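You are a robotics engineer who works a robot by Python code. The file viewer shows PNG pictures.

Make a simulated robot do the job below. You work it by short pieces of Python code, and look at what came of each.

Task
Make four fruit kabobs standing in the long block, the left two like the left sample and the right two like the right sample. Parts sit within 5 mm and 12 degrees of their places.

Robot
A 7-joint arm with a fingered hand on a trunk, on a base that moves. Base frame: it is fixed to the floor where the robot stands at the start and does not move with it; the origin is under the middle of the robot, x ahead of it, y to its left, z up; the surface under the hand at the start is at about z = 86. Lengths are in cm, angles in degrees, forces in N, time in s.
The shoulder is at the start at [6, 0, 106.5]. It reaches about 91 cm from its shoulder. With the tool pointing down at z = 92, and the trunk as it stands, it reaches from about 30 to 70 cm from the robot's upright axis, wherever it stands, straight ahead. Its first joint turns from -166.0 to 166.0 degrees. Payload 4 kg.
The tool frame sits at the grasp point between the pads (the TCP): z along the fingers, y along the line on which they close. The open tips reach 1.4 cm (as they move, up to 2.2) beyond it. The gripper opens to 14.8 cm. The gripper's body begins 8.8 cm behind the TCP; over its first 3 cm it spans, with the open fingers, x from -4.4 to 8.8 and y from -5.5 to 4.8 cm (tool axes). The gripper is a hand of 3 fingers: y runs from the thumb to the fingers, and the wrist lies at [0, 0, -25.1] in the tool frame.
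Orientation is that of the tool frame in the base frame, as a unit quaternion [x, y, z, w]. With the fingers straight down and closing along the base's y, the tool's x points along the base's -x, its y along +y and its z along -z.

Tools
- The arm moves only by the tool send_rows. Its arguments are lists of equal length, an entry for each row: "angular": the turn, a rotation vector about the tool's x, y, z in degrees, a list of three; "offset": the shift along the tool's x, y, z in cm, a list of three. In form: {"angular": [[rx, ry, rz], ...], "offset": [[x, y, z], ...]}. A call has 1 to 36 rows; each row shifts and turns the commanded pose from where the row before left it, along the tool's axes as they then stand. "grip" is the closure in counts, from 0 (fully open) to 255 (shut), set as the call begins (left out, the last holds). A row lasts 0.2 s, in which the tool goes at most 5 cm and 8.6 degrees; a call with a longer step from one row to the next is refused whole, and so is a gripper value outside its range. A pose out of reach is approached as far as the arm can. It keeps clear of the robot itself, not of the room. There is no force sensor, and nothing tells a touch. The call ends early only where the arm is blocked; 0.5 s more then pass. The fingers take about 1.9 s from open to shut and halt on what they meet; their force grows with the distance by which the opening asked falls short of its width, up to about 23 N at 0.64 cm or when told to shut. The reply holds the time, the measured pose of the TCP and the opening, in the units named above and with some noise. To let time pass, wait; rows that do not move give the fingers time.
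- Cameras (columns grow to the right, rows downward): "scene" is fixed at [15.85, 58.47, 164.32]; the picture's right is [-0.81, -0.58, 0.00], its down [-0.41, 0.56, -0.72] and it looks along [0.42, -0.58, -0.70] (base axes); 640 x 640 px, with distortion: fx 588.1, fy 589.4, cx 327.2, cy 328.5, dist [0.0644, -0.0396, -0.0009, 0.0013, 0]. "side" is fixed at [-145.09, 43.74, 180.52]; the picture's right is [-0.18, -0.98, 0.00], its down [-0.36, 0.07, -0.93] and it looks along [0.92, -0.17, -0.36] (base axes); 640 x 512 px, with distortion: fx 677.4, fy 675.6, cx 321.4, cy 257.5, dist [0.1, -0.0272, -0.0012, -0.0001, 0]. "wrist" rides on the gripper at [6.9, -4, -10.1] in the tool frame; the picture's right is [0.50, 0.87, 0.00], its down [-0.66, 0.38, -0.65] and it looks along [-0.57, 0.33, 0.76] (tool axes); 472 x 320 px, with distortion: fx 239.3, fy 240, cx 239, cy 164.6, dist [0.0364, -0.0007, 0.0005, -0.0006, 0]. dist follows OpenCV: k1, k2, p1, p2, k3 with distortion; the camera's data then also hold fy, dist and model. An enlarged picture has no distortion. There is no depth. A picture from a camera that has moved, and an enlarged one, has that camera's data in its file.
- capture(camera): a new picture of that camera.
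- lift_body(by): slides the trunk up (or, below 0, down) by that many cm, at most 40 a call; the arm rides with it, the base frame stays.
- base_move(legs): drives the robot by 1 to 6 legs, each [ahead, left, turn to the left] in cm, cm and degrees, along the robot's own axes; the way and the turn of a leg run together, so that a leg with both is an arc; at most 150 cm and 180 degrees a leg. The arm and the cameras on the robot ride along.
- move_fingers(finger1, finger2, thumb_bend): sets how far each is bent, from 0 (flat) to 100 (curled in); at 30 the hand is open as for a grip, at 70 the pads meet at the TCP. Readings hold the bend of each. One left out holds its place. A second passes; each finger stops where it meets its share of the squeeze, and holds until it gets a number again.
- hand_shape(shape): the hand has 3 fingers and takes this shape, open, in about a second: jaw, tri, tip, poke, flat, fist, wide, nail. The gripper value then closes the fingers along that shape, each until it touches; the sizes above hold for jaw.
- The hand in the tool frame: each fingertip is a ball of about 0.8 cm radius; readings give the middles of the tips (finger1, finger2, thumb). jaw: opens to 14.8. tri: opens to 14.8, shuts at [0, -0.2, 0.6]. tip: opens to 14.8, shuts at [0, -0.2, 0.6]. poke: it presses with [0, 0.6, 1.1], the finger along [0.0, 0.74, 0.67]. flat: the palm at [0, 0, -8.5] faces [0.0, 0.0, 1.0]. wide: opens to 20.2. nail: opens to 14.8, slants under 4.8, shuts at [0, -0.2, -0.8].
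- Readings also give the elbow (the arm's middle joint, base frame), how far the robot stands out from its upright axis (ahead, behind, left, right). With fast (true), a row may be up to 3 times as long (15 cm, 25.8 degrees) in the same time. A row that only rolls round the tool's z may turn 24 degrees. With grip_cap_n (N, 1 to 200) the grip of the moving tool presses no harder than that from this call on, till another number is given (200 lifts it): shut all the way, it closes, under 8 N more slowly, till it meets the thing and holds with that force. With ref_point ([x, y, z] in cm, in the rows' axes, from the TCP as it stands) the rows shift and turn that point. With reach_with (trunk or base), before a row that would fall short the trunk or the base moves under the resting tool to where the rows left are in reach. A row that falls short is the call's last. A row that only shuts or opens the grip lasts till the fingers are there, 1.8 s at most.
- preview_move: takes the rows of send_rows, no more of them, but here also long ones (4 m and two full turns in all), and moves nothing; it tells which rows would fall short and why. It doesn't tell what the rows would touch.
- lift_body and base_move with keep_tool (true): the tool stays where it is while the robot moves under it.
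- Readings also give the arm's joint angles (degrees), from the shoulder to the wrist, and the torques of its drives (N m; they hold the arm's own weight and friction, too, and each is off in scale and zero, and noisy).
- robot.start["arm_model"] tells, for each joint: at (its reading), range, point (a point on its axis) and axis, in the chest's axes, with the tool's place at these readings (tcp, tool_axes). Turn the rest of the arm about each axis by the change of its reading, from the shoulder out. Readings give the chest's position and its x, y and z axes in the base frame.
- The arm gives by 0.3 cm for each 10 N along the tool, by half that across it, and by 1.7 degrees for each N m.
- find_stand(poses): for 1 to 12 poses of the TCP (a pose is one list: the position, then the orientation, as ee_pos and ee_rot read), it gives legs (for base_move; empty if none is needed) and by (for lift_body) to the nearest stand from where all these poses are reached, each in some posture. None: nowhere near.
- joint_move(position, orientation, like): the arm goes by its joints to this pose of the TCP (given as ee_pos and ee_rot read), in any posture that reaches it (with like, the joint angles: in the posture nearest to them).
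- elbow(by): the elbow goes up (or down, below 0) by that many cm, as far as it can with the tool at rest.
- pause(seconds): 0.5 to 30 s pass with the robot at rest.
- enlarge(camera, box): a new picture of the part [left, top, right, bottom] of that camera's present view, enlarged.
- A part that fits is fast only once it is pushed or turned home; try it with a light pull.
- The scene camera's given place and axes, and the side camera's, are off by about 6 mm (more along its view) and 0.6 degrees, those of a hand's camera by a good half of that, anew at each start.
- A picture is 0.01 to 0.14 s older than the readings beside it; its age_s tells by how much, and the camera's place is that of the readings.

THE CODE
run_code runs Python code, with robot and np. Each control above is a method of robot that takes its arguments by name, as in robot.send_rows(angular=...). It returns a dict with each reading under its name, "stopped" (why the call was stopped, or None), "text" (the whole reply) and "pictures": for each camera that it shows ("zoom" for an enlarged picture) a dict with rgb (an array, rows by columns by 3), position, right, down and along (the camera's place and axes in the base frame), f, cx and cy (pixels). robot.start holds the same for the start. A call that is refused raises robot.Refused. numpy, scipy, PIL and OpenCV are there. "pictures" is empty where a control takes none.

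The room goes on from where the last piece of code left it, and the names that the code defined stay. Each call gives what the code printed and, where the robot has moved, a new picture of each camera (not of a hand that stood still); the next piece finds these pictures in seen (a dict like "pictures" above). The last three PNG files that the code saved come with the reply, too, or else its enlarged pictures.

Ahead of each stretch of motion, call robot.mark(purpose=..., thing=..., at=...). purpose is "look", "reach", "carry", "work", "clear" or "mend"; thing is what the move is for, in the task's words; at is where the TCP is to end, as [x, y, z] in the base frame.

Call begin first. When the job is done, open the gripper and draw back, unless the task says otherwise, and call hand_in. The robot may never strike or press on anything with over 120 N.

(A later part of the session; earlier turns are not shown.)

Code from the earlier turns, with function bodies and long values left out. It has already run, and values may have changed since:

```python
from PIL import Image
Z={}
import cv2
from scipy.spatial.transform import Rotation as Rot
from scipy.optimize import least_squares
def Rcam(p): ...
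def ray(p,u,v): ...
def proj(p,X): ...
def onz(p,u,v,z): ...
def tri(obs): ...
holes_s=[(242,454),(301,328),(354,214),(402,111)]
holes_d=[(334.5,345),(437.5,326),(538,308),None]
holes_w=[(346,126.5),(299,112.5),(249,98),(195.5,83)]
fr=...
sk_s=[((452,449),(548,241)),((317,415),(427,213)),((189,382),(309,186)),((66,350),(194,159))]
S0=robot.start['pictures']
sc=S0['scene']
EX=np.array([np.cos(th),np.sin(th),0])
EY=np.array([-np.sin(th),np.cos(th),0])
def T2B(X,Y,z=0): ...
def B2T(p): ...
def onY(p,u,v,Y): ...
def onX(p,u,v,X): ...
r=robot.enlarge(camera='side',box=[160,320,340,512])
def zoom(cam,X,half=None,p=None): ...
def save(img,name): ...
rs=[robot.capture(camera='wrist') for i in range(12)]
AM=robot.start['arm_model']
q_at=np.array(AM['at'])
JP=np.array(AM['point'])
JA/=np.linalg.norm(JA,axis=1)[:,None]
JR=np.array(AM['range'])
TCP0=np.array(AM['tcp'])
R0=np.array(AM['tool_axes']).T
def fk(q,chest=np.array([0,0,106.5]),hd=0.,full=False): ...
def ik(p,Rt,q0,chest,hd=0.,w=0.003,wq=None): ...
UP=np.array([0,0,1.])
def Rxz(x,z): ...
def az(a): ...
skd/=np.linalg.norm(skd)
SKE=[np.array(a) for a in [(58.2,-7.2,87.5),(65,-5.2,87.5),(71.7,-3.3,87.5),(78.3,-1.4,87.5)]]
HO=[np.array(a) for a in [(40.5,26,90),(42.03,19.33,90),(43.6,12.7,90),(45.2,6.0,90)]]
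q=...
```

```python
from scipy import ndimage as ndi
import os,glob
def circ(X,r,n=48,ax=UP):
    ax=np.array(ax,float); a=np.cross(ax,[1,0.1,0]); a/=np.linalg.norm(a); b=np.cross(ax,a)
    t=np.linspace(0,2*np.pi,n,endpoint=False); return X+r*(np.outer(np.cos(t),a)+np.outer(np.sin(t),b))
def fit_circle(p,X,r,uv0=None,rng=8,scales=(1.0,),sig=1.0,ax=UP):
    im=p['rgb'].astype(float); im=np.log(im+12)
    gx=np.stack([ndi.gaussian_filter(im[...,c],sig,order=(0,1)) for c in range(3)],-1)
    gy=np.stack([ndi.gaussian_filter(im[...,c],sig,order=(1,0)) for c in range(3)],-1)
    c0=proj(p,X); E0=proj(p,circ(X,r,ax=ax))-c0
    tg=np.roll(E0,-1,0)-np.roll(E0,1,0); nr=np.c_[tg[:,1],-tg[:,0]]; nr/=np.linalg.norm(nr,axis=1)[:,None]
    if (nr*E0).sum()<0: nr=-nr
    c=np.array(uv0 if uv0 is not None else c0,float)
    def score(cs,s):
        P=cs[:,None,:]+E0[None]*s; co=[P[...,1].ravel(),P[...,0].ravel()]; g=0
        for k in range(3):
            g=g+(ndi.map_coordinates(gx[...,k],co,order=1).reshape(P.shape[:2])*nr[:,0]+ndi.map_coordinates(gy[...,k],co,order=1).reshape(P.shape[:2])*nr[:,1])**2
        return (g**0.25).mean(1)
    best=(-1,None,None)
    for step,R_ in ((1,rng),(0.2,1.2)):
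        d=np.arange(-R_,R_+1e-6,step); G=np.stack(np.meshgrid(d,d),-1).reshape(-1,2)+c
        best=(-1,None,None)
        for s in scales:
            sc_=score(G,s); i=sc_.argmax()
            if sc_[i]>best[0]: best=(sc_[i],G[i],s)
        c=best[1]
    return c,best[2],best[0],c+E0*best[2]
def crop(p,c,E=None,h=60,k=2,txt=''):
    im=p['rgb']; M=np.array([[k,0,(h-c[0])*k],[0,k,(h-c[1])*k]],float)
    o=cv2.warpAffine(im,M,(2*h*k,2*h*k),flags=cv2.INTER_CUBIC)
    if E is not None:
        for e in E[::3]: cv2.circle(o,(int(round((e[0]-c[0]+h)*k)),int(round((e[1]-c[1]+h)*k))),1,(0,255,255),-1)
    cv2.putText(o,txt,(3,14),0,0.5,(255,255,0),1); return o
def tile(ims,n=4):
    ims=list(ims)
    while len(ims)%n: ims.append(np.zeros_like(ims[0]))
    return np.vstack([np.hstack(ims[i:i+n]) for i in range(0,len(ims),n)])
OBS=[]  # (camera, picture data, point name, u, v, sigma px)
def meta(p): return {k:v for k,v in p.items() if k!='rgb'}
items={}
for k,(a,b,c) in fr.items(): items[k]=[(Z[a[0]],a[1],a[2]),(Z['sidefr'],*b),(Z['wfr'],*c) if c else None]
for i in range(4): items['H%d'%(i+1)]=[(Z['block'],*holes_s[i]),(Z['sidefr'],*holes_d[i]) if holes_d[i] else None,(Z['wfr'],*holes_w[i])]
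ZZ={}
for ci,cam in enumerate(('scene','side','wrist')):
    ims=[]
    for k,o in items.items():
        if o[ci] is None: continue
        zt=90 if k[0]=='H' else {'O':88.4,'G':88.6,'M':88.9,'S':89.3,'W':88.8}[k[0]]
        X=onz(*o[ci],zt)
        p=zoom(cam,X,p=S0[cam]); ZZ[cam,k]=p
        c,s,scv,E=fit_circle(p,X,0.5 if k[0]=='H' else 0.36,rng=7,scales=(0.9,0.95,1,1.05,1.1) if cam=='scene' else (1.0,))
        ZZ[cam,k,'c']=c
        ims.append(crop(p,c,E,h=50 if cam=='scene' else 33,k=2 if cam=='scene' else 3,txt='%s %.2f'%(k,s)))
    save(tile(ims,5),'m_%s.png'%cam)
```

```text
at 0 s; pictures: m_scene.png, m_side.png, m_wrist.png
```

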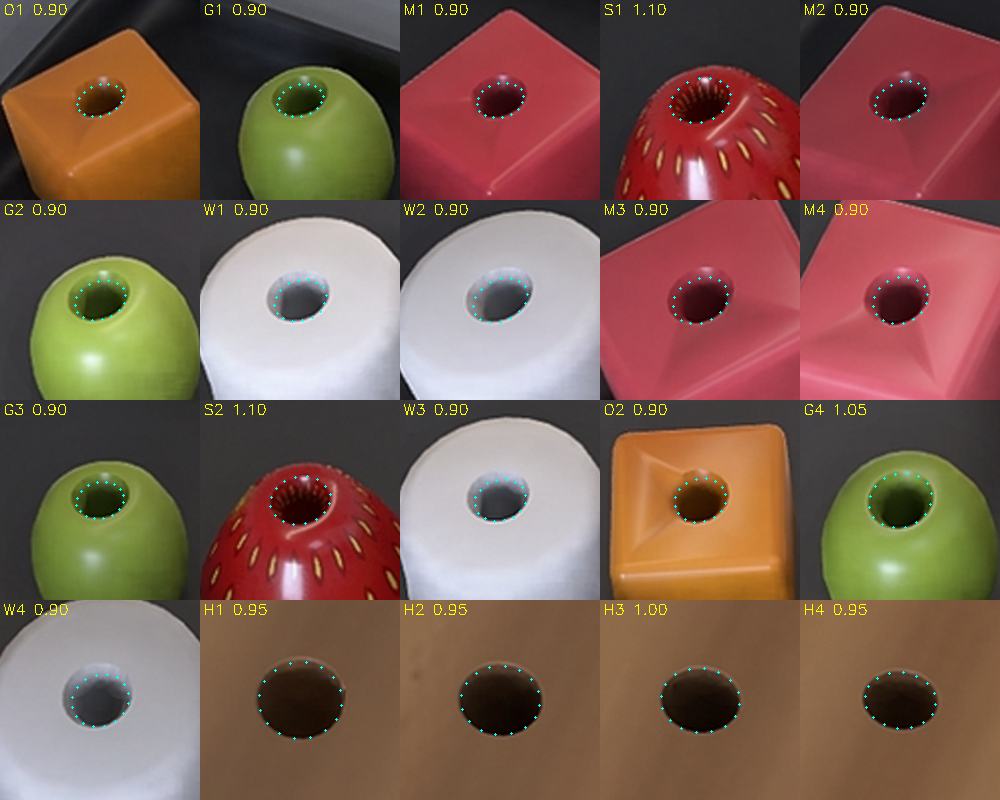

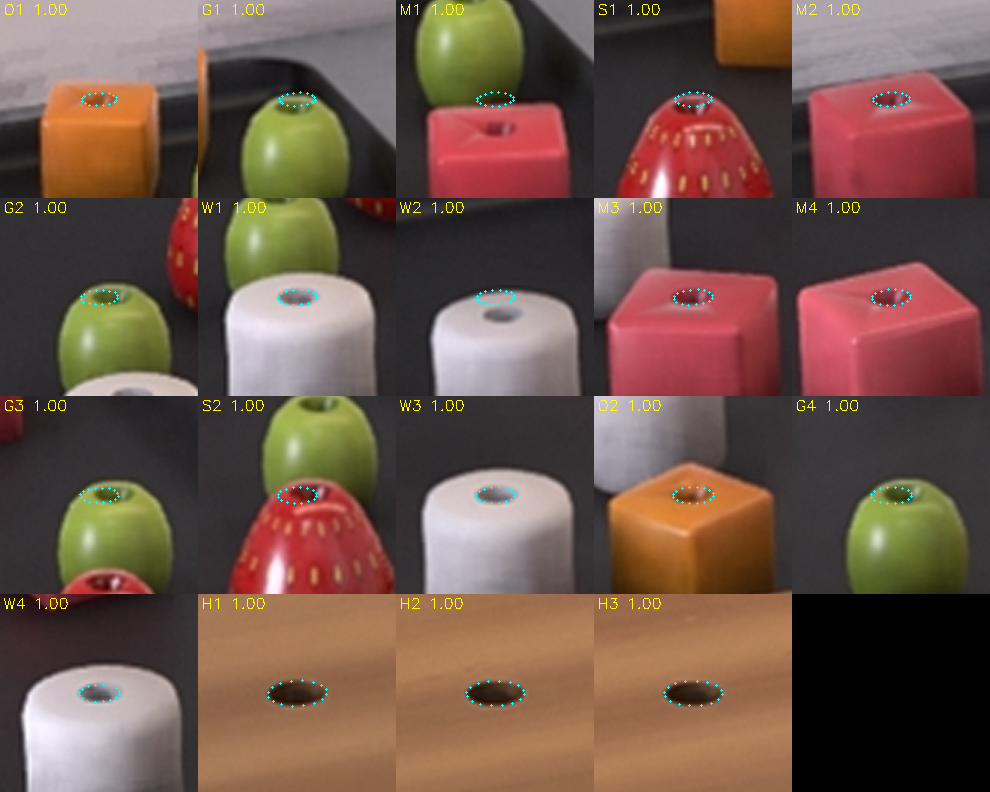

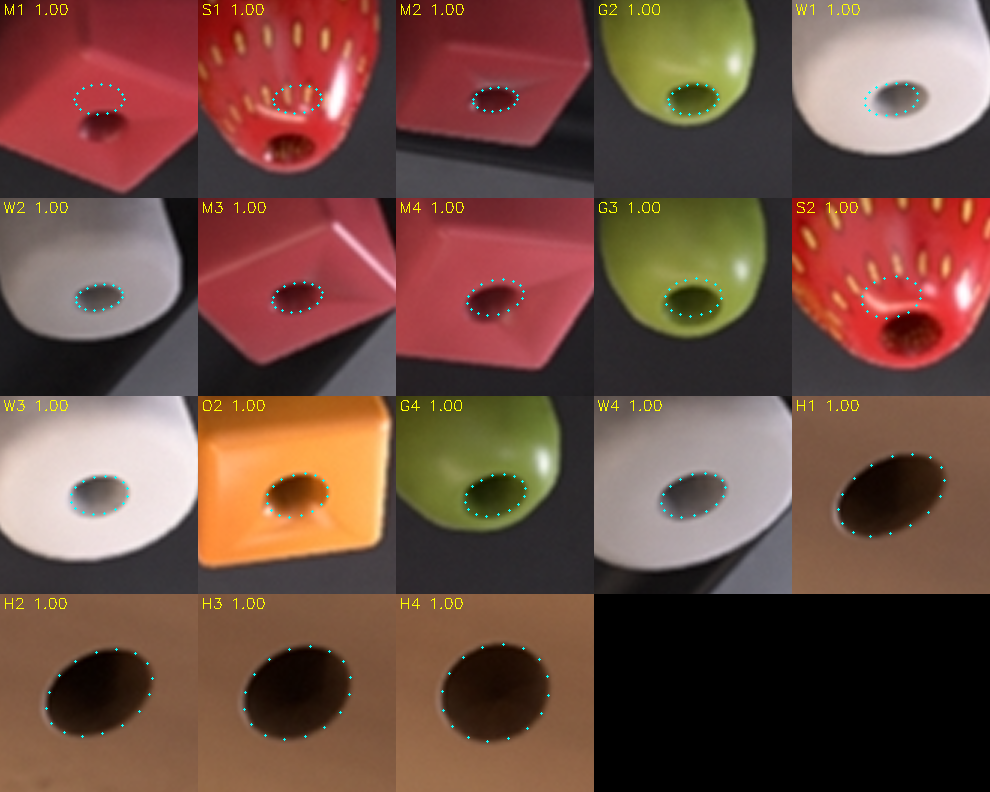

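```python
man={'scene':dict(O1=(101,97),G1=(301.5,98),M1=(501,96.5),S1=(700,99.5),M2=(900,96),G2=(98.5,295.5),W1=(297.5,295.5),W2=(499.5,295),M3=(700,295),M4=(896.5,293.5),G3=(100.5,496.5),S2=(301,500.5),W3=(498.5,496),O2=(700,495.5),G4=(900.5,500),W4=(97,695),H1=(301,698.5),H2=(501,698.5),H3=(701,699.5),H4=(900,699.5)),
'side':dict(O1=(99,100),G1=(295,105),M1=(498,129),S1=(694,106),M2=(891,100),G2=(114,296),W1=(298,297),W2=(503,314),M3=(694,297),M4=(891,298),G3=(115,494),S2=(308,492),W3=(497,494),O2=(694,495),G4=(907,494),W4=(101,693),H1=(297,693),H2=(495,693),H3=(693,693)),
'wrist':dict(M1=(102,126),S1=(290,149),M2=(495,100),G2=(693,99),W1=(901,99),W2=(99,298),M3=(298,298),M4=(496,302),G3=(693,304),S2=(912,334),W3=(99,496),O2=(298,497),G4=(497,496),W4=(694,496),H1=(891,495),H2=(98,693),H3=(296,693),H4=(494,693))}
OBS=[]
for cam,d in man.items():
    T,k=(200,2) if cam=='scene' else (198,3)
    for n,(u,v) in d.items():
        c=ZZ[cam,n,'c']+(np.array([u%T,v%T])-T/2)/k
        OBS.append((cam,meta(ZZ[cam,n]),n,c[0],c[1],0.5 if n[0]=='H' else 0.8))
CAL={c:np.zeros(6) for c in ('scene','side','wrist')}
def cor(p,cam,e=None):
    e=CAL[cam] if e is None else e
    R=Rcam(p); U,_,Vt=np.linalg.svd(R); R=U@Vt
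    R2=Rot.from_rotvec(np.radians(e[3:])).as_matrix().T@R
    o=dict(p); o['position']=np.array(p['position'])+R.T@e[:3]; o['right'],o['down'],o['along']=R2; return o
PT={}
def ba(verbose=True):
    names=sorted({o[2] for o in OBS})
    for n in names:
        if n not in PT: PT[n]=tri([(cor(o[1],o[0]),o[3],o[4]) for o in OBS if o[2]==n])[0]
    cams=list(CAL); x0=np.r_[np.concatenate([CAL[c] for c in cams]),np.concatenate([PT[n] for n in names])]
    idx={n:i for i,n in enumerate(names)}
    Rs=np.array([(lambda U,S,Vt:U@Vt)(*np.linalg.svd(Rcam(o[1]))) for o in OBS]); Ps=np.array([o[1]['position'] for o in OBS])
    ci=np.array([cams.index(o[0]) for o in OBS]); pi=np.array([idx[o[2]] for o in OBS])
    nxy=[]
    for o in OBS:
        d=Rcam(o[1])@ray(o[1],o[3],o[4])[1]; nxy.append(d[:2]/d[2])
    nxy=np.array(nxy); wt=np.array([o[1]['f']/o[5] for o in OBS])
    groups=[[n for n in names if n[0]==t and len(n)==2] for t in 'OGMSWH']
    pri=np.array([.35,.35,.6,.35,.35,.35]*2+[.2,.2,.3,.2,.2,.2])
    def f(x,raw=False):
        E=x[:18].reshape(3,6); P=x[18:].reshape(-1,3)
        dR=Rot.from_rotvec(np.radians(E[:,3:])).as_matrix()
        c=np.einsum('nij,nj->ni',Rs,P[pi]-Ps)-E[ci,:3]; c=np.einsum('nji,nj->ni',dR[ci],c)
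        r=(c[:,:2]/c[:,2:]-nxy)*wt[:,None]
        if raw: return r
        zz=[(lambda z:(z-z.mean())/0.015)(np.array([P[idx[n],2] for n in g])) for g in groups if g]
        return np.r_[r.ravel(),x[:18]/pri,np.concatenate(zz)]
    s=least_squares(f,x0,loss='soft_l1',f_scale=2.0,x_scale='jac')
    for i,c in enumerate(cams): CAL[c]=s.x[6*i:6*i+6]
    for n in names: PT[n]=s.x[18+3*idx[n]:21+3*idx[n]]
    sd=np.sqrt(np.diag(np.linalg.inv(s.jac.T@s.jac)))
    r=f(s.x,True)
    if verbose:
        for i,c in enumerate(cams): print(c,CAL[c],'sd',sd[6*i:6*i+6],'rms',np.sqrt((r[ci==i]**2).mean()).round(2))
        for j in np.where(np.abs(r).max(1)>3)[0]: print('  outlier',j,OBS[j][0],OBS[j][2],r[j])
    return {n:sd[18+3*idx[n]:21+3*idx[n]] for n in names}
sd=ba()
for n in PT: print(n,PT[n],B2T(PT[n]),sd[n])
print([np.linalg.norm(PT['H%d'%i]-PT['H%d'%(i+1)]) for i in (1,2,3)])
```

```text
scene [ 0.1  -0.13 -0.01  0.18  0.06 -0.29] sd [0.24 0.26 0.28 0.14 0.13 0.1 ] rms 0.22
side [-0.07 -0.16 -0.09 -0.1   0.11 -0.14] sd [0.3  0.27 0.56 0.06 0.1  0.11] rms 0.45
wrist [ 0.02 -0.05  0.15  0.33  0.03 -0.  ] sd [0.19 0.18 0.25 0.09 0.13 0.1 ] rms 0.33
G1 [82.31 19.26 88.76] [84.54 -0.04 88.76] [0.35 0.25 0.28]
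G2 [70.24 27.62 88.76] [74.69 10.85 88.76] [0.31 0.25 0.28]
G3 [65.29 17.56 88.76] [67.57  2.19 88.76] [0.29 0.23 0.28]
G4 [52.69 28.1  88.76] [57.72 15.32 88.76] [0.26 0.23 0.27]
H1 [40.34 25.53 90.02] [45.1  15.64 90.02] [0.24 0.21 0.27]
H2 [41.89 18.92 90.03] [45.1   8.85 90.03] [0.24 0.21 0.27]
H3 [43.44 12.31 90.03] [45.1   2.07 90.03] [0.24 0.21 0.27]
H4 [44.99  5.7  90.02] [45.1  -4.72 90.02] [0.24 0.21 0.27]
M1 [75.11 19.5  88.85] [77.58  1.83 88.85] [0.33 0.24 0.28]
M2 [81.15 33.55 88.86] [86.67 14.13 88.86] [0.35 0.27 0.28]
M3 [66.47 36.27 88.86] [73.   20.14 88.86] [0.31 0.25 0.28]
M4 [59.54 32.12 88.86] [65.3  17.68 88.86] [0.28 0.24 0.28]
O1 [85.92 21.84 88.46] [88.63  1.64 88.46] [0.37 0.26 0.28]
O2 [53.82 23.56 88.46] [57.77 10.65 88.46] [0.27 0.22 0.27]
S1 [75.45 24.53 89.47] [79.06  6.65 89.47] [0.33 0.25 0.27]
S2 [59.65 18.46 89.47] [62.29  4.35 89.47] [0.28 0.23 0.27]
W1 [65.19 27.71 88.85] [69.8  12.1  88.85] [0.3  0.24 0.28]
W2 [72.75 37.81 88.85] [79.46 20.2  88.85] [0.33 0.26 0.28]
W3 [59.64 23.69 88.85] [63.47  9.45 88.85] [0.28 0.23 0.27]
W4 [48.98 32.55 88.84] [55.12 20.5  88.84] [0.26 0.23 0.27]
[np.float64(6.788442529384265), np.float64(6.785254062231481), np.float64(6.787904732778177)]
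at 0 s; pictures: none, as the robot has not moved
```

```python
def teal(p):
    im=p['rgb'].astype(float); r,g,b=im[...,0],im[...,1],im[...,2]
    t=(np.minimum(g,b*1.05)-r)/(g+b+r+20)       # teal has little red
    t=t-np.clip((b-1.22*g)/(g+b+r+20),0,1)*3     # the blue fingertips are not teal
    return t
def edges_teal(p,E,d,L=17.4,marg=1.6,thr=0.085):
    t=ndi.gaussian_filter(teal(p),0.7); m=(t>thr).astype(np.uint8)
    cs,_=cv2.findContours(m,cv2.RETR_LIST,cv2.CHAIN_APPROX_NONE)
    cs=[c[:,0,:] for c in cs if len(c)>30]
    if not cs: return np.zeros((0,2))
    P=np.vstack(cs).astype(float); H,W=m.shape
    P=P[(P[:,0]>4)&(P[:,1]>4)&(P[:,0]<W-5)&(P[:,1]<H-5)]
    gx=ndi.gaussian_filter(t,1.2,order=(0,1)); gy=ndi.gaussian_filter(t,1.2,order=(1,0))
    ii=(P[:,1].astype(int),P[:,0].astype(int)); n=np.c_[gx[ii],gy[ii]]; n/=np.linalg.norm(n,axis=1)[:,None]+1e-9
    # move to the half-way colour along the normal
    s=np.linspace(-4,4,33); Q=P[:,None,:]+n[:,None,:]*s[None,:,None]
    im=p['rgb'].astype(float)
    col=np.stack([ndi.map_coordinates(im[...,k],[Q[...,1],Q[...,0]],order=1) for k in range(3)],-1)
    a=col[:,:4].mean(1); b=col[:,-4:].mean(1); w=((col-a[:,None])*(b-a)[:,None]).sum(-1)/(((b-a)**2).sum(-1)[:,None]+1e-6)
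    off=4-np.clip(w,0,1).mean(1)*8.25+0.125
    return P+n*off[:,None]
def rays(p,P):
    c=np.c_[(P[:,0]-p['cx'])/p['f'],(P[:,1]-p['cy'])/p.get('fy',p['f']),np.ones(len(P))]@Rcam(p)
    return np.array(p['position']),c/np.linalg.norm(c,axis=1)[:,None]
SM=dict(L=17.4,hl=4.4,ct=0.3,rh=0.44,rc=1.12,rs=0.2,ch=0.15,cl=0.12,tl=0.4,rt=0.08)
def sk_prof(m):
    return [(0,m['rh']-m['cl']),(m['ch'],m['rh']),(m['hl'],m['rh'])],[(m['hl'],m['rc']),(m['hl']+m['ct'],m['rc'])],[(m['hl']+m['ct'],m['rs']),(m['L']-m['tl'],m['rs']),(m['L'],m['rt'])]
def sk_hulls(p,E,d,m):
    return [cv2.convexHull(np.vstack([proj(p,circ(E+d*s,r,n=40,ax=d)) for s,r in part]).astype(np.float32))[:,0,:].astype(float) for part in sk_prof(m)]
def sd_poly(P,Hh):
    A=Hh;B=np.roll(Hh,-1,0);e=B-A; w=P[:,None]-A[None]; t=np.clip((w*e).sum(-1)/((e*e).sum(-1)+1e-12),0,1)
    dist=np.linalg.norm(w-t[...,None]*e,axis=-1).min(1); cr=e[None,:,0]*w[...,1]-e[None,:,1]*w[...,0]
    ins=(cr>=0).all(1)|(cr<=0).all(1); return np.where(ins,-dist,dist)
def sk_res(p,P,E,d,m): return np.min([sd_poly(P,h) for h in sk_hulls(p,E,d,m)],0)
def sk_draw(p,E,d,m=None,P=None):
    im=p['rgb'].copy()
    for h in sk_hulls(p,E,d,m or SM): cv2.polylines(im,[(h*16).astype(np.int32)],True,(255,0,0),1,cv2.LINE_AA,4)
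    if P is not None:
        for u,v in P[::3]: im[int(round(v)),int(round(u))]=(255,255,0)
    return im
SKV={i:[] for i in range(4)}
E0=[onz(cor(Z['skew'],'scene'),*a[0],87.6) for a in sk_s]; T0=[onz(cor(Z['skew'],'scene'),*a[1],87.6) for a in sk_s]
for i in range(4):
    print(E0[i],T0[i],np.linalg.norm(T0[i]-E0[i]))
    SKV[i].append(('scene',zoom('scene',(E0[i]+T0[i])/2,p=cor(sc,'scene'))))
    SKV[i].append(('wrist',zoom('wrist',E0[i]*0.62+T0[i]*0.38,half=45,p=cor(S0['wrist'],'wrist'))))
def dirv(a,b): return np.array([np.cos(a)*np.cos(b),np.sin(a)*np.cos(b),np.sin(b)])
def sel(p,P,E,d,m,gate):
    r=sk_res(p,P,E,d,m); return P[np.abs(r)<gate]
EDG={i:[edges_teal(p,None,None) for c,p in SKV[i]] for i in range(4)}
keys=['L','hl','ct','rh','rc','rs','ch','tl']
x=np.r_[[SM[k] for k in keys],np.concatenate([np.r_[E0[i],np.arctan2(*(T0[i]-E0[i])[[1,0]]),0] for i in range(4)])]
def unpack(x):
    m=dict(SM); m.update(zip(keys,x[:8])); return m,[(x[8+5*i:11+5*i],dirv(*x[11+5*i:13+5*i])) for i in range(4)]
for gate in (25,5,2.5):
    m,S_=unpack(x); D=[(i,cor(p,c),sel(cor(p,c),P,*S_[i],m,gate)[::3]) for i in range(4) for (c,p),P in zip(SKV[i],EDG[i])]
    def f(x):
        m,S_=unpack(x); return np.concatenate([sk_res(p,P,*S_[i],m) for i,p,P in D])
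    s=least_squares(f,x,loss='soft_l1',f_scale=0.7,diff_step=None,jac='2-point',max_nfev=15,x_scale=0.1) if False else None
    for it in range(5):
        r0=f(x); J=np.stack([(f(x+np.eye(len(x))[j]*2e-3)-r0)/2e-3 for j in range(len(x))],1); w=1/np.sqrt(1+(r0/(gate/4))**2)
        x=x-np.linalg.solve((J*w[:,None]).T@J+np.eye(len(x))*20,(J*w[:,None]).T@r0)
    print(gate,np.sqrt((f(x)**2).mean()))
m,S_=unpack(x); print({k:round(float(v),3) for k,v in m.items()})
for E,d in S_: print(E,B2T(E),np.degrees(np.arctan2(d[1],d[0])).round(2),np.degrees(np.arcsin(d[2])).round(2))
save(sk_draw(cor(SKV[0][0][1],'scene'),*S_[0],m,EDG[0][0]),'a.png'); save(sk_draw(cor(SKV[2][1][1],'wrist'),*S_[2],m,EDG[2][1]),'b.png')
```

```text
[57.94 -7.52 87.6 ] [ 62.85 -24.01  87.6 ] 17.20786882666929
[64.78 -5.52 87.6 ] [ 69.59 -22.11  87.6 ] 17.265396718858387
[71.5  -3.62 87.6 ] [ 76.33 -20.17  87.6 ] 17.244608681109522
[78.17 -1.75 87.6 ] [ 83.11 -18.29  87.6 ] 17.263923728304075
25 0.6661922902002072
5 0.6702033072479586
2.5 0.5340629079497601
{'L': 17.383, 'hl': 4.8, 'ct': 0.158, 'rh': 0.424, 'rc': 1.212, 'rs': 0.176, 'ch': 0.25, 'cl': 0.12, 'tl': 0.266, 'rt': 0.08}
[57.98 -7.24 87.71] [ 54.79 -20.29  87.71] -74.02 -0.42
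[64.7  -5.34 87.75] [ 61.77 -19.97  87.75] -73.99 -0.39
[71.43 -3.45 87.76] [ 68.76 -19.67  87.76] -73.96 -0.38
[78.18 -1.57 87.76] [ 75.76 -19.38  87.76] -73.91 -0.37
at 0 s; pictures: a.png, b.png
```

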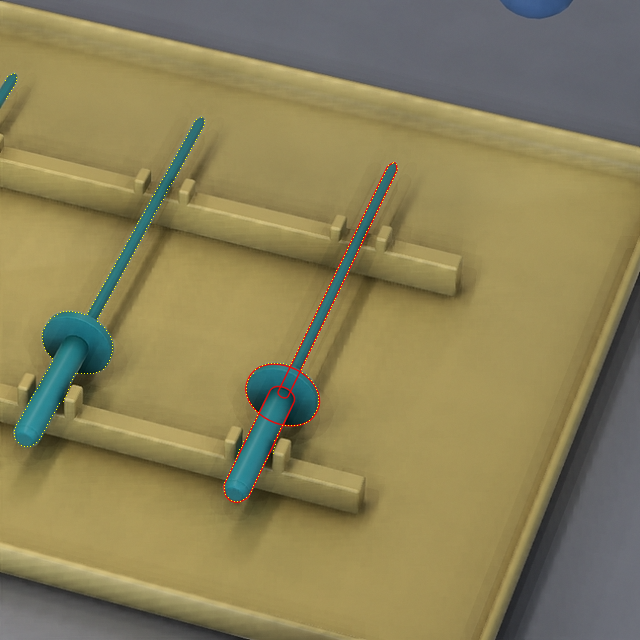

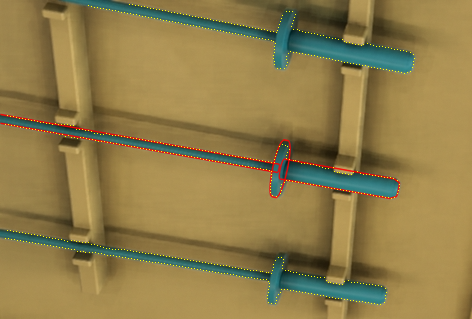

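```python
SM.update(m); SM.update(hl=4.75,ct=0.24,rc=1.19); SKP=[(E.copy(),d.copy()) for E,d in S_]
zs=cor(Z['sample'],'scene'); zd=cor(Z['sampleside'],'side')
print('tipR',tri([(zs,313,72),(zd,344,130)]))
Xb=tri([(zs,333,403),(zd,331,384)]); print('baseR',Xb)
for nm,pts in dict(block=[(204,526),(389,532),(429,370),(254,362)]).items():
    P=np.array([B2T(onz(zs,u,v,90.0)) for u,v in pts]); print(nm,P)
print('left base',B2T(onz(zs,306,489,90)))
pL=cor(SKV[0][0][1],'scene')
for uv in [(365,239),(362,226)]: print('rail',(onz(pL,*uv,87.5)-SKP[0][0])@SKP[0][1])
a=zoom('scene',[96,-31,95],half=30,p=cor(sc,'scene')); Z['sampleL']=a
save(a['rgb'],'a.png')
ims=[]
for k in ('O1','O2','M1','M2','M3','M4'):
    p=cor(ZZ['scene',k],'scene'); X=PT[k]
    # top view of the cube's top face in the table's frame: 60 px a cm, X up, Y to the left
    g=(np.arange(300)-150)/60.; GX,GY=np.meshgrid(-g,-g,indexing='ij'); W=X+GX[...,None]*EX+GY[...,None]*EY
    uv=proj(p,W.reshape(-1,3)).reshape(300,300,2).astype(np.float32); o=cv2.remap(p['rgb'],uv[...,0],uv[...,1],cv2.INTER_CUBIC); cv2.putText(o,k,(3,14),0,0.5,(255,255,0),1); ims.append(o)
save(tile(ims,3),'b.png')
```

```text
tipR (array([ 99.2 , -38.41, 104.29]), [0.09, 0.09])
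baseR (array([ 99.13, -38.43,  89.84]), [0.08, 0.08])
block [[ 88.26 -49.47  90.  ]
 [ 81.32 -51.96  90.  ]
 [ 85.1  -63.96  90.  ]
 [ 92.2  -61.64  90.  ]]
left base [ 85.74 -53.51  90.  ]
rail 13.342367389737225
rail 13.95434736191551
at 0 s; pictures: a.png, b.png
```

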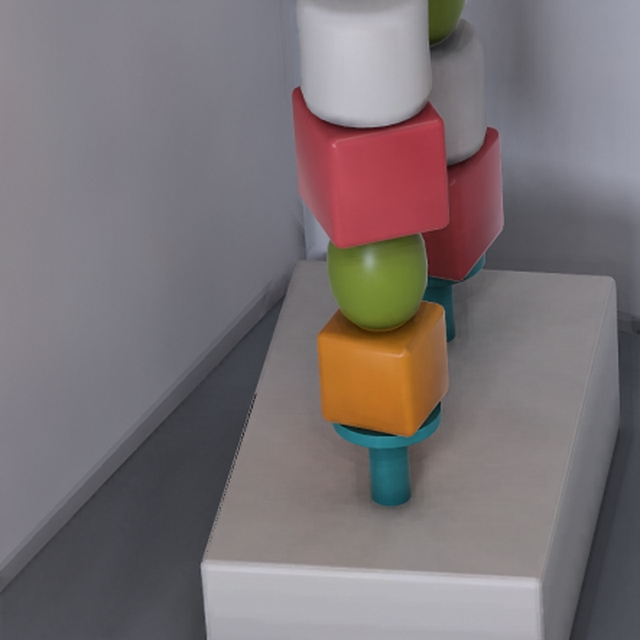

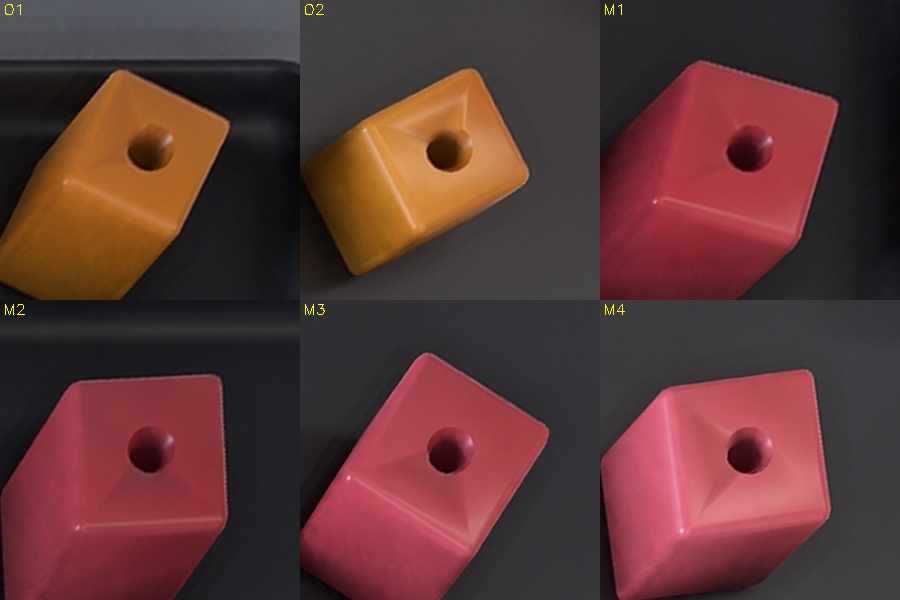

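```python
pc=cor(Z['sceneC'],'scene'); pd=cor(Z['sideC'],'side')
def f(x):
    r=[np.linalg.norm(onz(pc,u,v,x[0])[:2]-[6,0])-x[1] for u,v in [(479,315),(492,365),(520,412),(570,455),(625,478),(500,262),(527,242)]]
    return r+[0.3*(np.linalg.norm(onz(pd,u,v,x[0])[:2]-[6,0])-x[1]) for u,v in [(230,90),(238,110),(255,124),(282,135),(240,72)]]
s=least_squares(f,[88,8]); print('ring z,r',s.x,s.fun)
YAW=dict(O1=-27,O2=27,M1=-16,M2=2.6,M3=-32,M4=7)
HT=dict(O=2.2,G=2.5,M=2.6,W=2.6,S=3.2)
ST={'r':robot.start}
def pose_of(r): return np.array(r['ee_pos'],float),Rot.from_quat(r['ee_rot']).as_matrix()
def show(r):
    print({k:r.get(k) for k in ('stopped','time','ee_pos','ee_rot','gripper_width','fingertips','joint angles','joint torques','elbow','chest position')})
def rows_from(p0,R0_,poses):
    ang=[];off=[];p,R=p0,R0_
    for p1,R1 in poses:
        off.append([round(float(v),4) for v in R.T@(p1-p)]); ang.append([round(float(v),4) for v in np.degrees(Rot.from_matrix(R.T@R1).as_rotvec())]); p,R=p1,R1
    return ang,off
def dense(wps,blend=3.0,n=60):
    # polyline through poses with rounded corners; returns densely sampled poses
    P=[];Q=[]
    for (pa,Ra),(pb,Rb) in zip(wps[:-1],wps[1:]):
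        rv=Rot.from_matrix(Ra.T@Rb).as_rotvec(); L=max(np.linalg.norm(pb-pa),np.degrees(np.linalg.norm(rv))*0.55,1e-3); k=max(2,int(L/0.1))
        for t in np.arange(k)/k: P.append(pa+(pb-pa)*t); Q.append(Rot.from_matrix(Ra@Rot.from_rotvec(rv*t).as_matrix()).as_quat())
    P.append(wps[-1][0]); Q.append(Rot.from_matrix(wps[-1][1]).as_quat()); P=np.array(P);Q=np.array(Q)
    for i in range(1,len(Q)):
        if Q[i]@Q[i-1]<0: Q[i]=-Q[i]
    A=np.c_[P,Q]
    if len(wps)>2 and blend>0:
        N=len(A); C=np.vstack([np.zeros(7),np.cumsum(A,0)]); i=np.arange(N); h=np.minimum(np.minimum(i,N-1-i),int(blend/0.1))
        A=(C[i+h+1]-C[i-h])/(2*h+1)[:,None]
    return A
def plan(wps,v=4.5,w=8.0,acc=1.3,blend=3.0,v0=0.7,v1=0.5):
    A=dense(wps,blend); P=A[:,:3]; Rr=Rot.from_quat(A[:,3:])
    ds=np.maximum(np.linalg.norm(np.diff(P,axis=0),axis=1),np.degrees((Rr[:-1].inv()*Rr[1:]).magnitude())*v/w)+1e-9
    s=np.r_[0,np.cumsum(ds)]; sp=np.minimum(v,np.minimum(np.sqrt(v0**2+2*acc*s),np.sqrt(v1**2+2*acc*(s[-1]-s))))
    t=np.r_[0,np.cumsum(ds/((sp[1:]+sp[:-1])/2))]; n=max(1,int(np.ceil(t[-1]))); tt=np.arange(1,n+1)/n*t[-1]
    B=np.stack([np.interp(tt,t,A[:,k]) for k in range(7)],1)
    return [(b[:3],Rot.from_quat(b[3:]).as_matrix()) for b in B]
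CMD=[np.array([39.15,-5.88,116.6]),R0.copy()]
def run(poses,preview=False,**kw):
    ang,off=rows_from(CMD[0],CMD[1],poses)
    if preview: return robot.preview_move(angular=ang,offset=off)
    for i in range(0,len(ang),36):
        r=robot.send_rows(angular=ang[i:i+36],offset=off[i:i+36],**kw); ST['r']=r
        if r['stopped']: print('STOPPED',r['stopped'],r['text']); CMD[0],CMD[1]=pose_of(r); return r
    CMD[0],CMD[1]=poses[-1][0].copy(),poses[-1][1].copy(); return r
def go(*wps,preview=False,grip=None,cap=None,**kw):
    poses=plan([(CMD[0],CMD[1])]+[(np.array(p,float),R) for p,R in wps],**kw); k={}
    if grip is not None: k['grip']=int(grip)
    if cap is not None: k['grip_cap_n']=cap
    return run(poses,preview,**k)
def Rz(a): return Rot.from_euler('z',a,degrees=True).as_matrix()
# the skewer's tip points along the tool's direction 300 deg, finger1 (30 deg) stands against the other two
def Rsk(tipdir,z): return Rxz(tipdir,z)@Rz(60)
E,d=SKP[0]; Rp=Rsk(d*[1,1,0],-UP); print(Rp.T@d)
print(go((E+d*9.7+UP*8,Rp),preview=True)['text'])
print(ik(E+d*9.7+UP*1,Rp,q_at,np.array([0,0,106.5])))
```

```text
ring z,r [89.33  8.26] [ 0.   -0.07  0.12  0.17  0.04 -0.08 -0.04 -0.   -0.13 -0.18 -0.22  0.08]
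[ 0.5  -0.87  0.01]
every row is in reach
fingertips at the last pose, as now bent (base frame): [[52.8, -18.8, 95.0], [62.6, -8.6, 95.0], [66.6, -22.2, 95.0]]
(array([  16.82,   47.37,   -0.06,   72.44,    0.04,   60.18, -152.86]), np.float64(0.0022697430979875663))
at 0 s; pictures: scene, wrist, side
```

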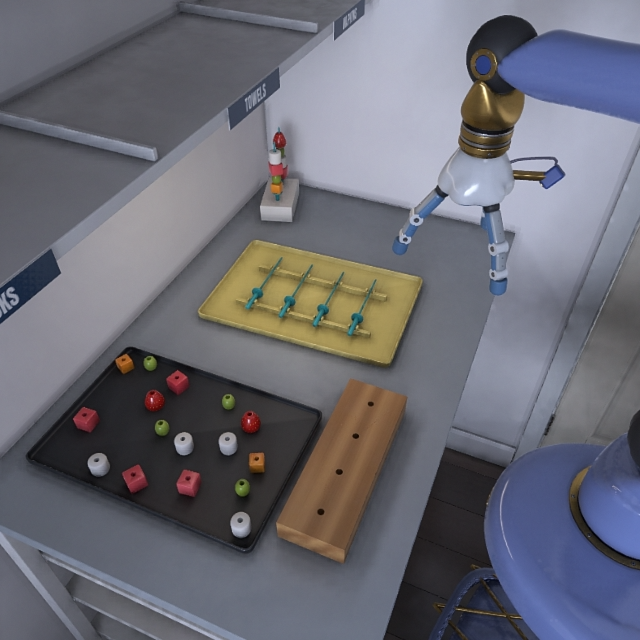

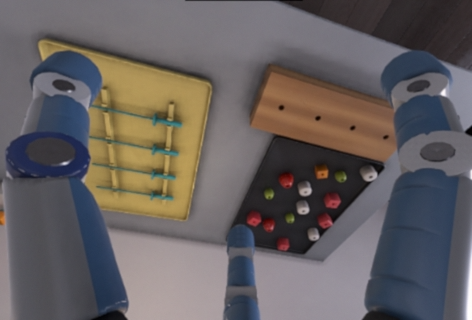

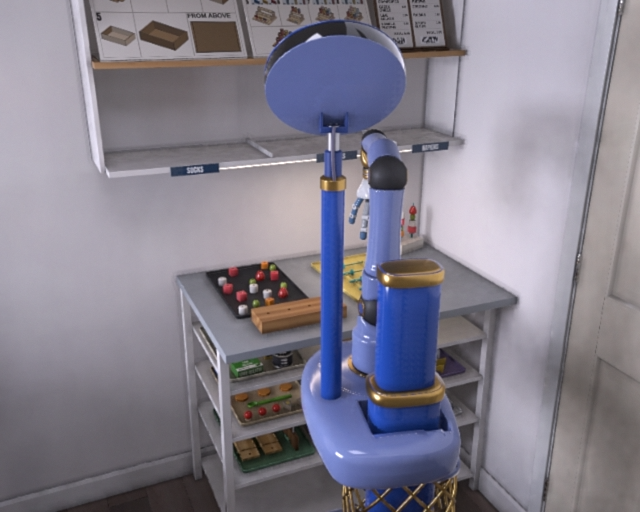

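```python
F1=np.array([np.cos(np.radians(30)),np.sin(np.radians(30)),0]); GS=9.7
E,d=SKP[0]; Rp=Rsk(d*[1,1,0],-UP)
pg=E+d*GS-Rp@F1*0.33+UP*1.0
robot.mark(purpose='reach',thing='skewer',at=pg.tolist())
r=go((pg+UP*9,Rp),(pg+UP*4.5,Rp),grip=200,blend=4)
print(r['text']); print(pg+UP*4.5, Rot.from_matrix(Rp).as_quat())
```

```text
time: 2.7
ee_pos: [60.93, -16.41, 93.13]
ee_rot: [-0.389, 0.921, -0.001, -0.001]
gripper_width: 3.06
shape: jaw
bend: [64.0, 64.0, 61.0]
fingertips: [[1.71, 1.0, 0.46], [-1.72, 1.0, 0.45], [0.03, -2.3, 0.5]]
joint angles: [11.1, 45.2, -9.7, 68.6, 7.3, 66.9, -156.7]
joint torques: [-0.29, -18.21, -1.06, -6.68, -0.12, -0.09, 0.03]
elbow: [31.93, -5.75, 127.75]
joints allow a turn about the tool's z of: [360.0, -40.0]
trunk travel left (down, up): [-50.0, 9.0]
robot x, y, heading: [0.08, 0.51, -0.0]
stands out: [66.5, 28.5, 32.7, 27.0]
chest position: [-0.03, 0.04, 106.48]
chest axes: [[1.0, 0.0, -0.0001], [0.0, 1.0, -0.0001], [0.0001, 0.0001, 1.0]]
[ 60.97 -16.47  93.14] [-0.39  0.92  0.    0.  ]
at 3 s; pictures: scene, wrist, side
```

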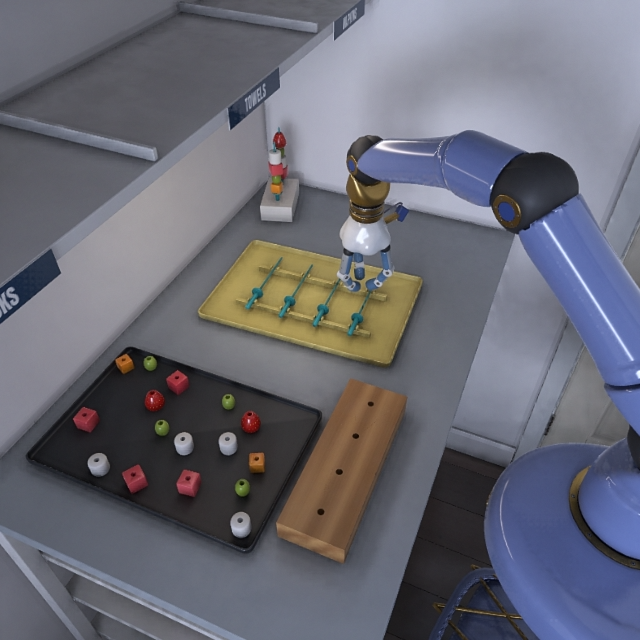

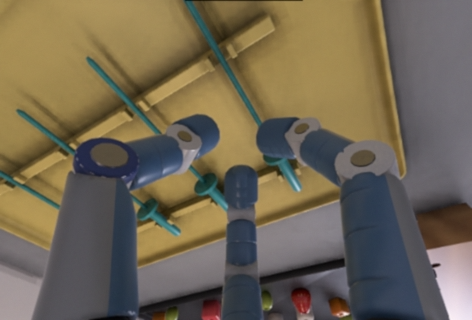

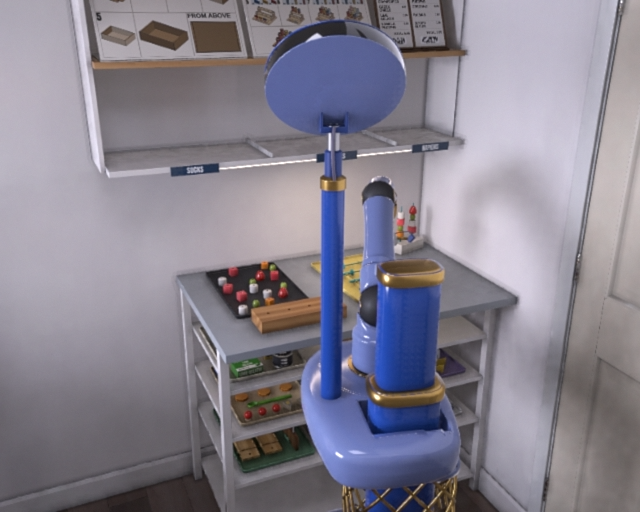

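```python
W1=seen['wrist']; print(meta(W1))
def campose_in_tool(p,ee): return ee[1].T@(p['position']-ee[0]), Rcam(p)@ee[1]
print(campose_in_tool(W1,pose_of(r))); print(campose_in_tool(S0['wrist'],pose_of(robot.start)))
a=zoom('scene',r['ee_pos']+UP*3,p=cor(sc,'scene')); save(a['rgb'],'a.png')
ims=[]
for i in range(4):
    E,d=SKP[i]
    for s_ in (2.5,9,15.5):
        u,v=proj(cor(W1,'wrist'),E+d*s_)
        if 5<u<467 and 5<v<315:
            p=zoom('wrist',E+d*s_,half=55,p=cor(W1,'wrist')); SKV[i].append(('wrist',p)); EDG[i].append(edges_teal(p,None,None))
            ims.append(sk_draw(cor(p,'wrist'),E,d,SM,EDG[i][-1]))
H=min(i.shape[0] for i in ims);Wd=min(i.shape[1] for i in ims)
save(tile([i[:H,:Wd] for i in ims],3),'b.png')
```

```text
{'position': array([ 59.01, -24.11, 103.26]), 'right': array([-0.97,  0.24,  0.  ]), 'down': array([0.19, 0.73, 0.65]), 'along': array([ 0.16,  0.63, -0.76]), 'f': 239.3, 'cx': 239.0, 'cy': 164.6, 'fy': 240.0, 'dist': array([ 0.04, -0.  ,  0.  , -0.  ,  0.  ]), 'model': 'radial', 'age_s': 0.029}
(array([  6.88,  -4.  , -10.11]), array([[ 0.5 ,  0.86, -0.  ],
       [-0.65,  0.38, -0.65],
       [-0.57,  0.33,  0.76]]))
(array([  6.93,  -3.83, -10.09]), array([[ 0.5 ,  0.87,  0.  ],
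       [-0.66,  0.38, -0.65],
       [-0.56,  0.33,  0.76]]))
at 3 s; pictures: a.png, b.png
```

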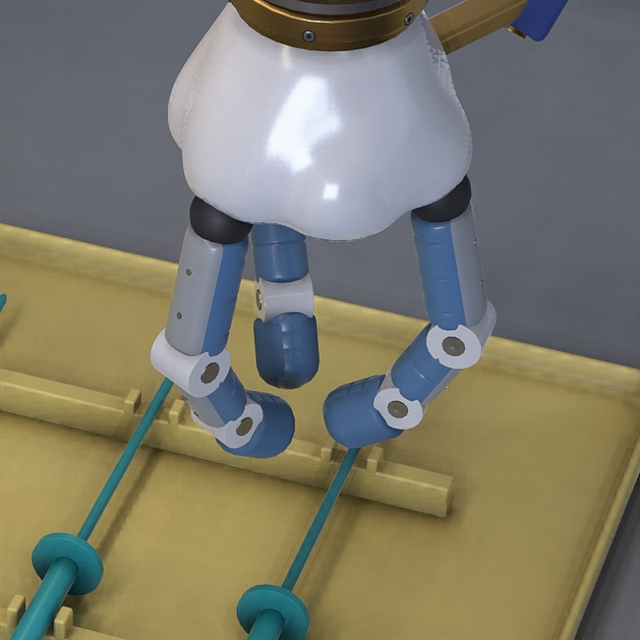

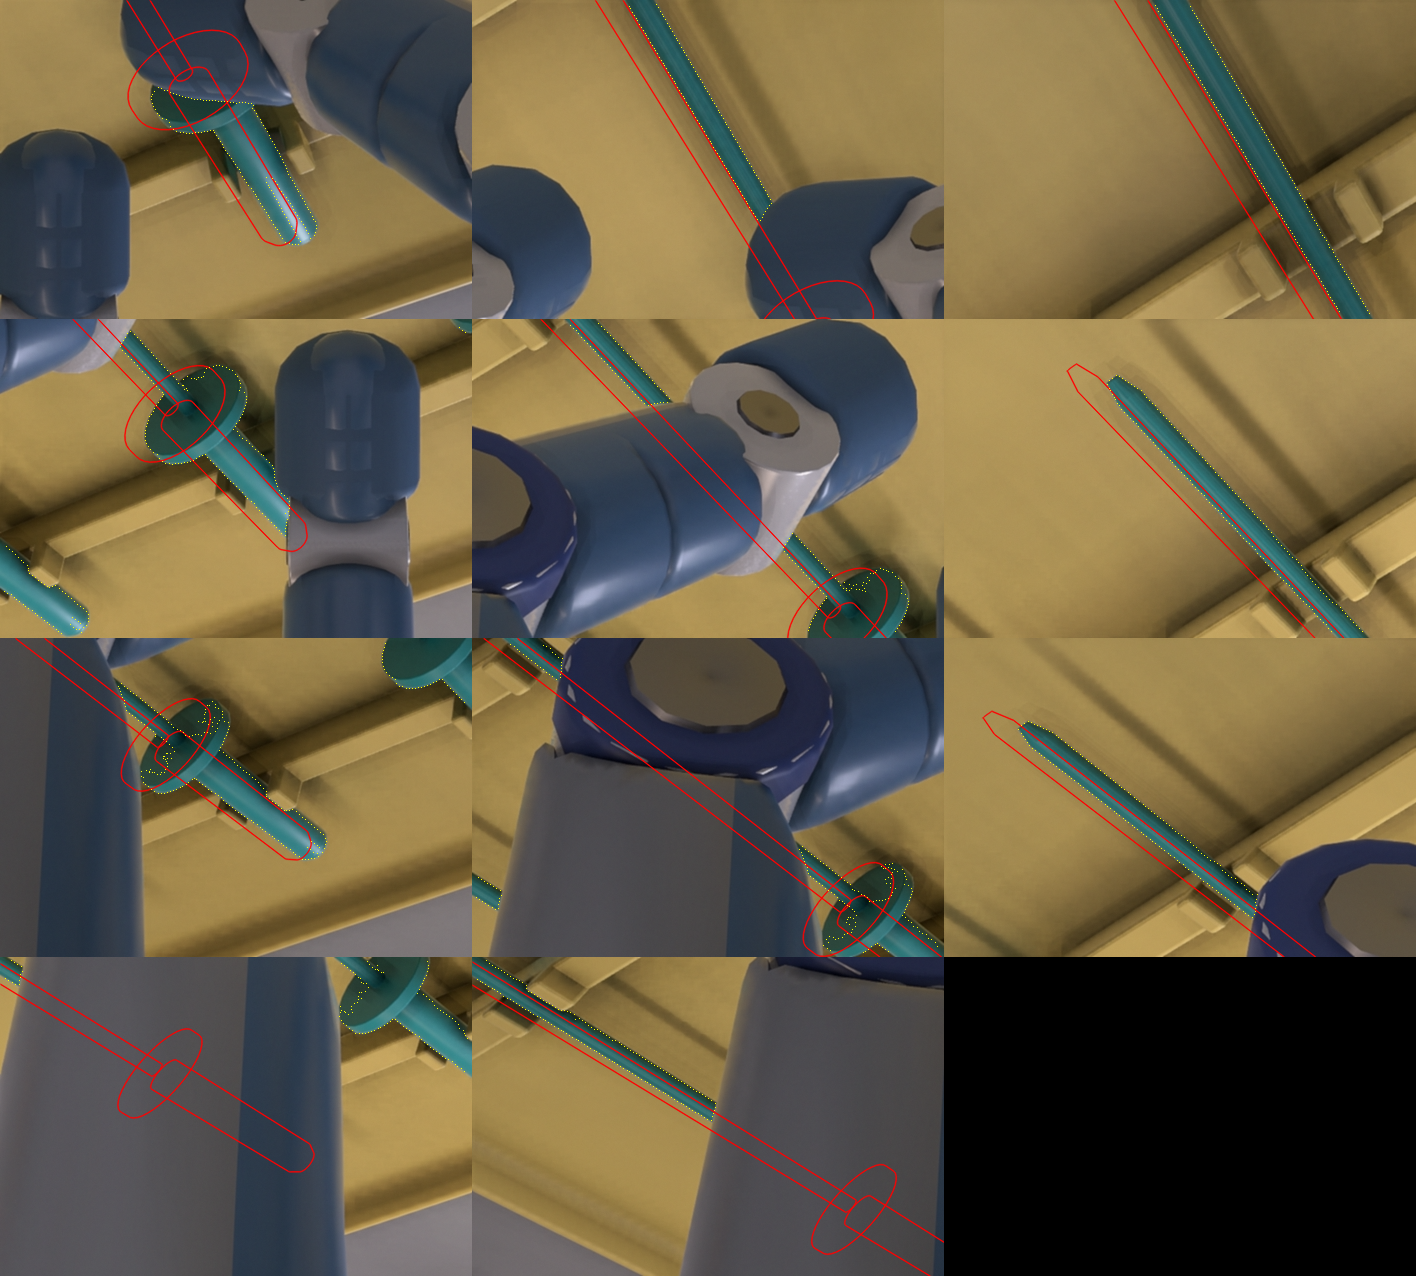

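```python
np.set_printoptions(precision=3,suppress=True,linewidth=160)
def orth(R): U,_,Vt=np.linalg.svd(R); return U@Vt
MNT_t=R0.T@(S0['wrist']['position']-(TCP0+np.array(robot.start['chest position']))); MNT_R=orth(Rcam(S0['wrist']))@orth(R0)
def tcp_cam(p):
    R=orth(Rcam(p)).T@MNT_R; return p['position']-R@MNT_t,R
print(MNT_t,tcp_cam(W1)[0],Rot.from_matrix(tcp_cam(W1)[1].T@Rp).as_rotvec()*57.3)
PAR={}; PRI={}; BLK={}
def addpar(n,v,sig=None,mean=None):
    if n not in PAR: PAR[n]=np.array(v,float)
    if sig is not None: PRI[n]=(np.array(v if mean is None else mean,float),np.array(sig,float)*np.ones(len(v)))
for c in ('scene','side'): addpar(c,CAL[c],[.35,.35,.6,.35,.35,.35],np.zeros(6))
addpar('wrist',CAL['wrist'],[.25,.25,.35,.25,.25,.25],np.zeros(6))
addpar('fixed',np.zeros(6),1e-4)
def vkey(cam,p):
    if cam!='wrist': return 'fixed'
    k='v'+'_'.join('%.2f'%v for v in p['position']); addpar(k,np.zeros(6),[.015]*3+[.03]*3); return k
def cp(p,cam):   # a picture with its camera corrected
    return cor(p,cam,PAR[cam]+PAR[vkey(cam,p)])
def add_pt(cam,p,n,u,v,sig):
    p=meta(p); BLK['pt',cam,n,vkey(cam,p)]=(lambda e,ev,X:(proj(cor(p,cam,e+ev),X)-[u,v])/sig,[cam,vkey(cam,p),n],1.0)
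for n in PT: addpar(n,PT[n])
for o in OBS: add_pt(*o)
for t in 'OGMSWH':
    g=[n for n in PT if n[0]==t]; BLK['lvl',t]=(lambda *X:(np.array(X)[:,2]-np.array(X)[:,2].mean())/0.015,g,1.0)
skeys=['L','hl','ct','rh','rc','rs','ch','tl','cl','rt']
addpar('SM',[SM[k] for k in skeys],[.2,.1,.05,.05,.05,.05,.1,.2,.05,.04]); addpar('bias',[0.4],0.4)
def smod(v=None): return dict(zip(skeys,PAR['SM'] if v is None else v))
def pose5(E,d): return np.r_[E,np.arctan2(d[1],d[0]),np.arcsin(d[2])]
def from5(x): return x[:3],dirv(x[3],x[4])
for i in range(4): addpar('K%d'%i,pose5(*SKP[i]))
def add_sk(key,cam,p,P,name,conv,gate,N=90,sig=0.5):
    p=meta(p); E,d=conv(PAR[name]); Q=sel(cp(p,cam),P,E,d,smod(),gate) if len(P) else P
    if len(Q)<20: BLK.pop(key,None); return
    Q=Q[np.linspace(0,len(Q)-1,min(N,len(Q))).astype(int)]
    BLK[key]=(lambda e,ev,x,sm,b:(sk_res(cor(p,cam,e+ev),Q,*conv(x),smod(sm))+b[0])/sig,[cam,vkey(cam,p),name,'SM','bias'],12./len(Q))
def solve(free=None,it=4,c=2.0,verbose=True,blocks=None):
    B=[BLK[k] for k in (blocks or BLK)]
    names=[n for n in PAR if (free is None or n in free) and n!='fixed' and any(n in b[1] for b in B)]
    B=[b for b in B if any(n in names for n in b[1])]
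    off={};N=0
    for n in names: off[n]=N; N+=len(PAR[n])
    for _ in range(it):
        A=np.eye(N)*1e-3; g=np.zeros(N); cost=0
        for fn,ps,wb in B:
            args=[PAR[n] for n in ps]; r0=fn(*args); cols=[];ix=[]
            for a,n in enumerate(ps):
                if n not in off: continue
                for j in range(len(PAR[n])):
                    x=PAR[n].copy(); x[j]+=5e-4; cols.append((fn(*args[:a],x,*args[a+1:])-r0)/5e-4); ix.append(off[n]+j)
            J=np.array(cols).T; w=wb/(1+(r0/c)**2); A[np.ix_(ix,ix)]+=(J*w[:,None]).T@J; g[ix]+=(J*w[:,None]).T@r0; cost+=(w*r0**2).sum()
        for n in names:
            if n in PRI:
                m_,s_=PRI[n]; ix=np.arange(off[n],off[n]+len(s_)); A[ix,ix]+=1/s_**2; g[ix]+=(PAR[n]-m_)/s_**2
        dx=-np.linalg.solve(A,g)
        for n in names: PAR[n]=PAR[n]+dx[off[n]:off[n]+len(PAR[n])]
    sd=np.sqrt(np.diag(np.linalg.inv(A))); SD={n:sd[off[n]:off[n]+len(PAR[n])] for n in names}
    for c_ in CAL: CAL[c_]=PAR[c_]
    if verbose: print('cost',round(cost,1),'step',np.abs(dx).max().round(4))
    return SD
def rms(kind):
    return {k[1:]:round(float(np.sqrt((b[0](*[PAR[n] for n in b[1]])**2).mean())),2) for k,b in BLK.items() if k[0]==kind}
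import time; t0=time.time()
for gate,c in ((45,30),(12,6),(3,2)):
    for i in range(4):
        for j,((cam,p),P) in enumerate(zip(SKV[i],EDG[i])): add_sk(('sk',i,j),cam,p,P,'K%d'%i,from5,gate if j>1 else min(gate,8))
    SD=solve(it=3,c=c)
print(time.time()-t0)
for n in ['scene','side','wrist','SM','bias','K0','K1','K2','K3','H1','H4']+[n for n in PAR if n[0]=='v']: print(n,PAR[n],SD[n])
print(rms('sk'))
pt_=tcp_cam(W1); tips=[pt_[0]+pt_[1]@np.array(t) for t in r['fingertips']]
pz=zoom('wrist',np.mean(tips,0),half=62,p=cp(W1,'wrist')); ZT1=pz; im=cv2.resize(pz['rgb'],None,fx=2,fy=2,interpolation=cv2.INTER_CUBIC); q=cp(pz,'wrist')
for t in tips:
    v=t-q['position']; cv2.polylines(im,[((proj(q,circ(t,0.8,ax=v/np.linalg.norm(v)))*2+.5)*16).astype(np.int32)],True,(255,0,0),1,cv2.LINE_AA,4)
save(im,'a.png')
pz=zoom('scene',np.mean(tips,0),half=25,p=cp(sc,'scene')); ZT1s=pz; im=pz['rgb'].copy(); q=cp(pz,'scene')
for t in tips:
    v=t-q['position']; cv2.polylines(im,[((proj(q,circ(t,0.8,ax=v/np.linalg.norm(v))))*16).astype(np.int32)],True,(255,0,0),1,cv2.LINE_AA,4)
save(im,'b.png')
```

```text
[  6.879  -3.961 -10.071] [ 60.929 -16.427  93.175] [ 0.044 -0.147 -0.084]
cost 22155.4 step 0.6269
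cost 2116.3 step 0.2395
cost 305.7 step 0.0857
20.924952507019043
scene [ 0.6   -0.291  0.276  0.207 -0.018 -0.087] [0.183 0.199 0.216 0.099 0.091 0.09 ]
side [-0.112 -0.089  0.132 -0.058  0.239 -0.045] [0.298 0.237 0.44  0.06  0.078 0.104]
wrist [-0.164 -0.204 -0.194  0.346 -0.077  0.125] [0.078 0.142 0.178 0.067 0.09  0.091]
SM [17.673  4.792  0.215  0.415  1.184  0.188  0.256  0.262  0.043  0.098] [0.092 0.026 0.021 0.004 0.008 0.003 0.076 0.2   0.016 0.038]
bias [0.255] [0.132]
K0 [57.724 -7.705 87.951 -1.261 -0.056] [0.063 0.068 0.209 0.002 0.003]
K1 [64.372 -5.624 88.045 -1.282 -0.028] [0.061 0.07  0.213 0.003 0.004]
K2 [71.321 -3.923 87.86  -1.296 -0.004] [0.063 0.072 0.216 0.003 0.002]
K3 [78.052 -2.003 87.846 -1.297  0.001] [0.075 0.078 0.219 0.003 0.003]
H1 [40.228 25.144 90.16 ] [0.062 0.078 0.209]
H4 [44.841  5.345 90.137] [0.061 0.06  0.209]
v32.23_-9.80_126.66 [ 0.002 -0.002  0.001 -0.002 -0.014 -0.023] [0.015 0.015 0.015 0.029 0.029 0.028]
v59.01_-24.11_103.26 [-0.003  0.002 -0.001  0.007  0.013  0.025] [0.015 0.015 0.015 0.029 0.029 0.028]
{(0, 0): 5.27, (0, 1): 1.58, (0, 2): 2.41, (0, 4): 4.12, (1, 0): 2.08, (1, 1): 2.29, (1, 2): 2.5, (1, 3): 2.08, (1, 4): 2.16, (2, 0): 1.95, (2, 1): 1.59, (2, 2): 2.69, (2, 3): 3.07, (2, 4): 1.81, (3, 0): 1.41, (3, 1): 1.27, (3, 2): 2.13, (3, 3): 2.26}
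at 3 s; pictures: a.png, b.png
```

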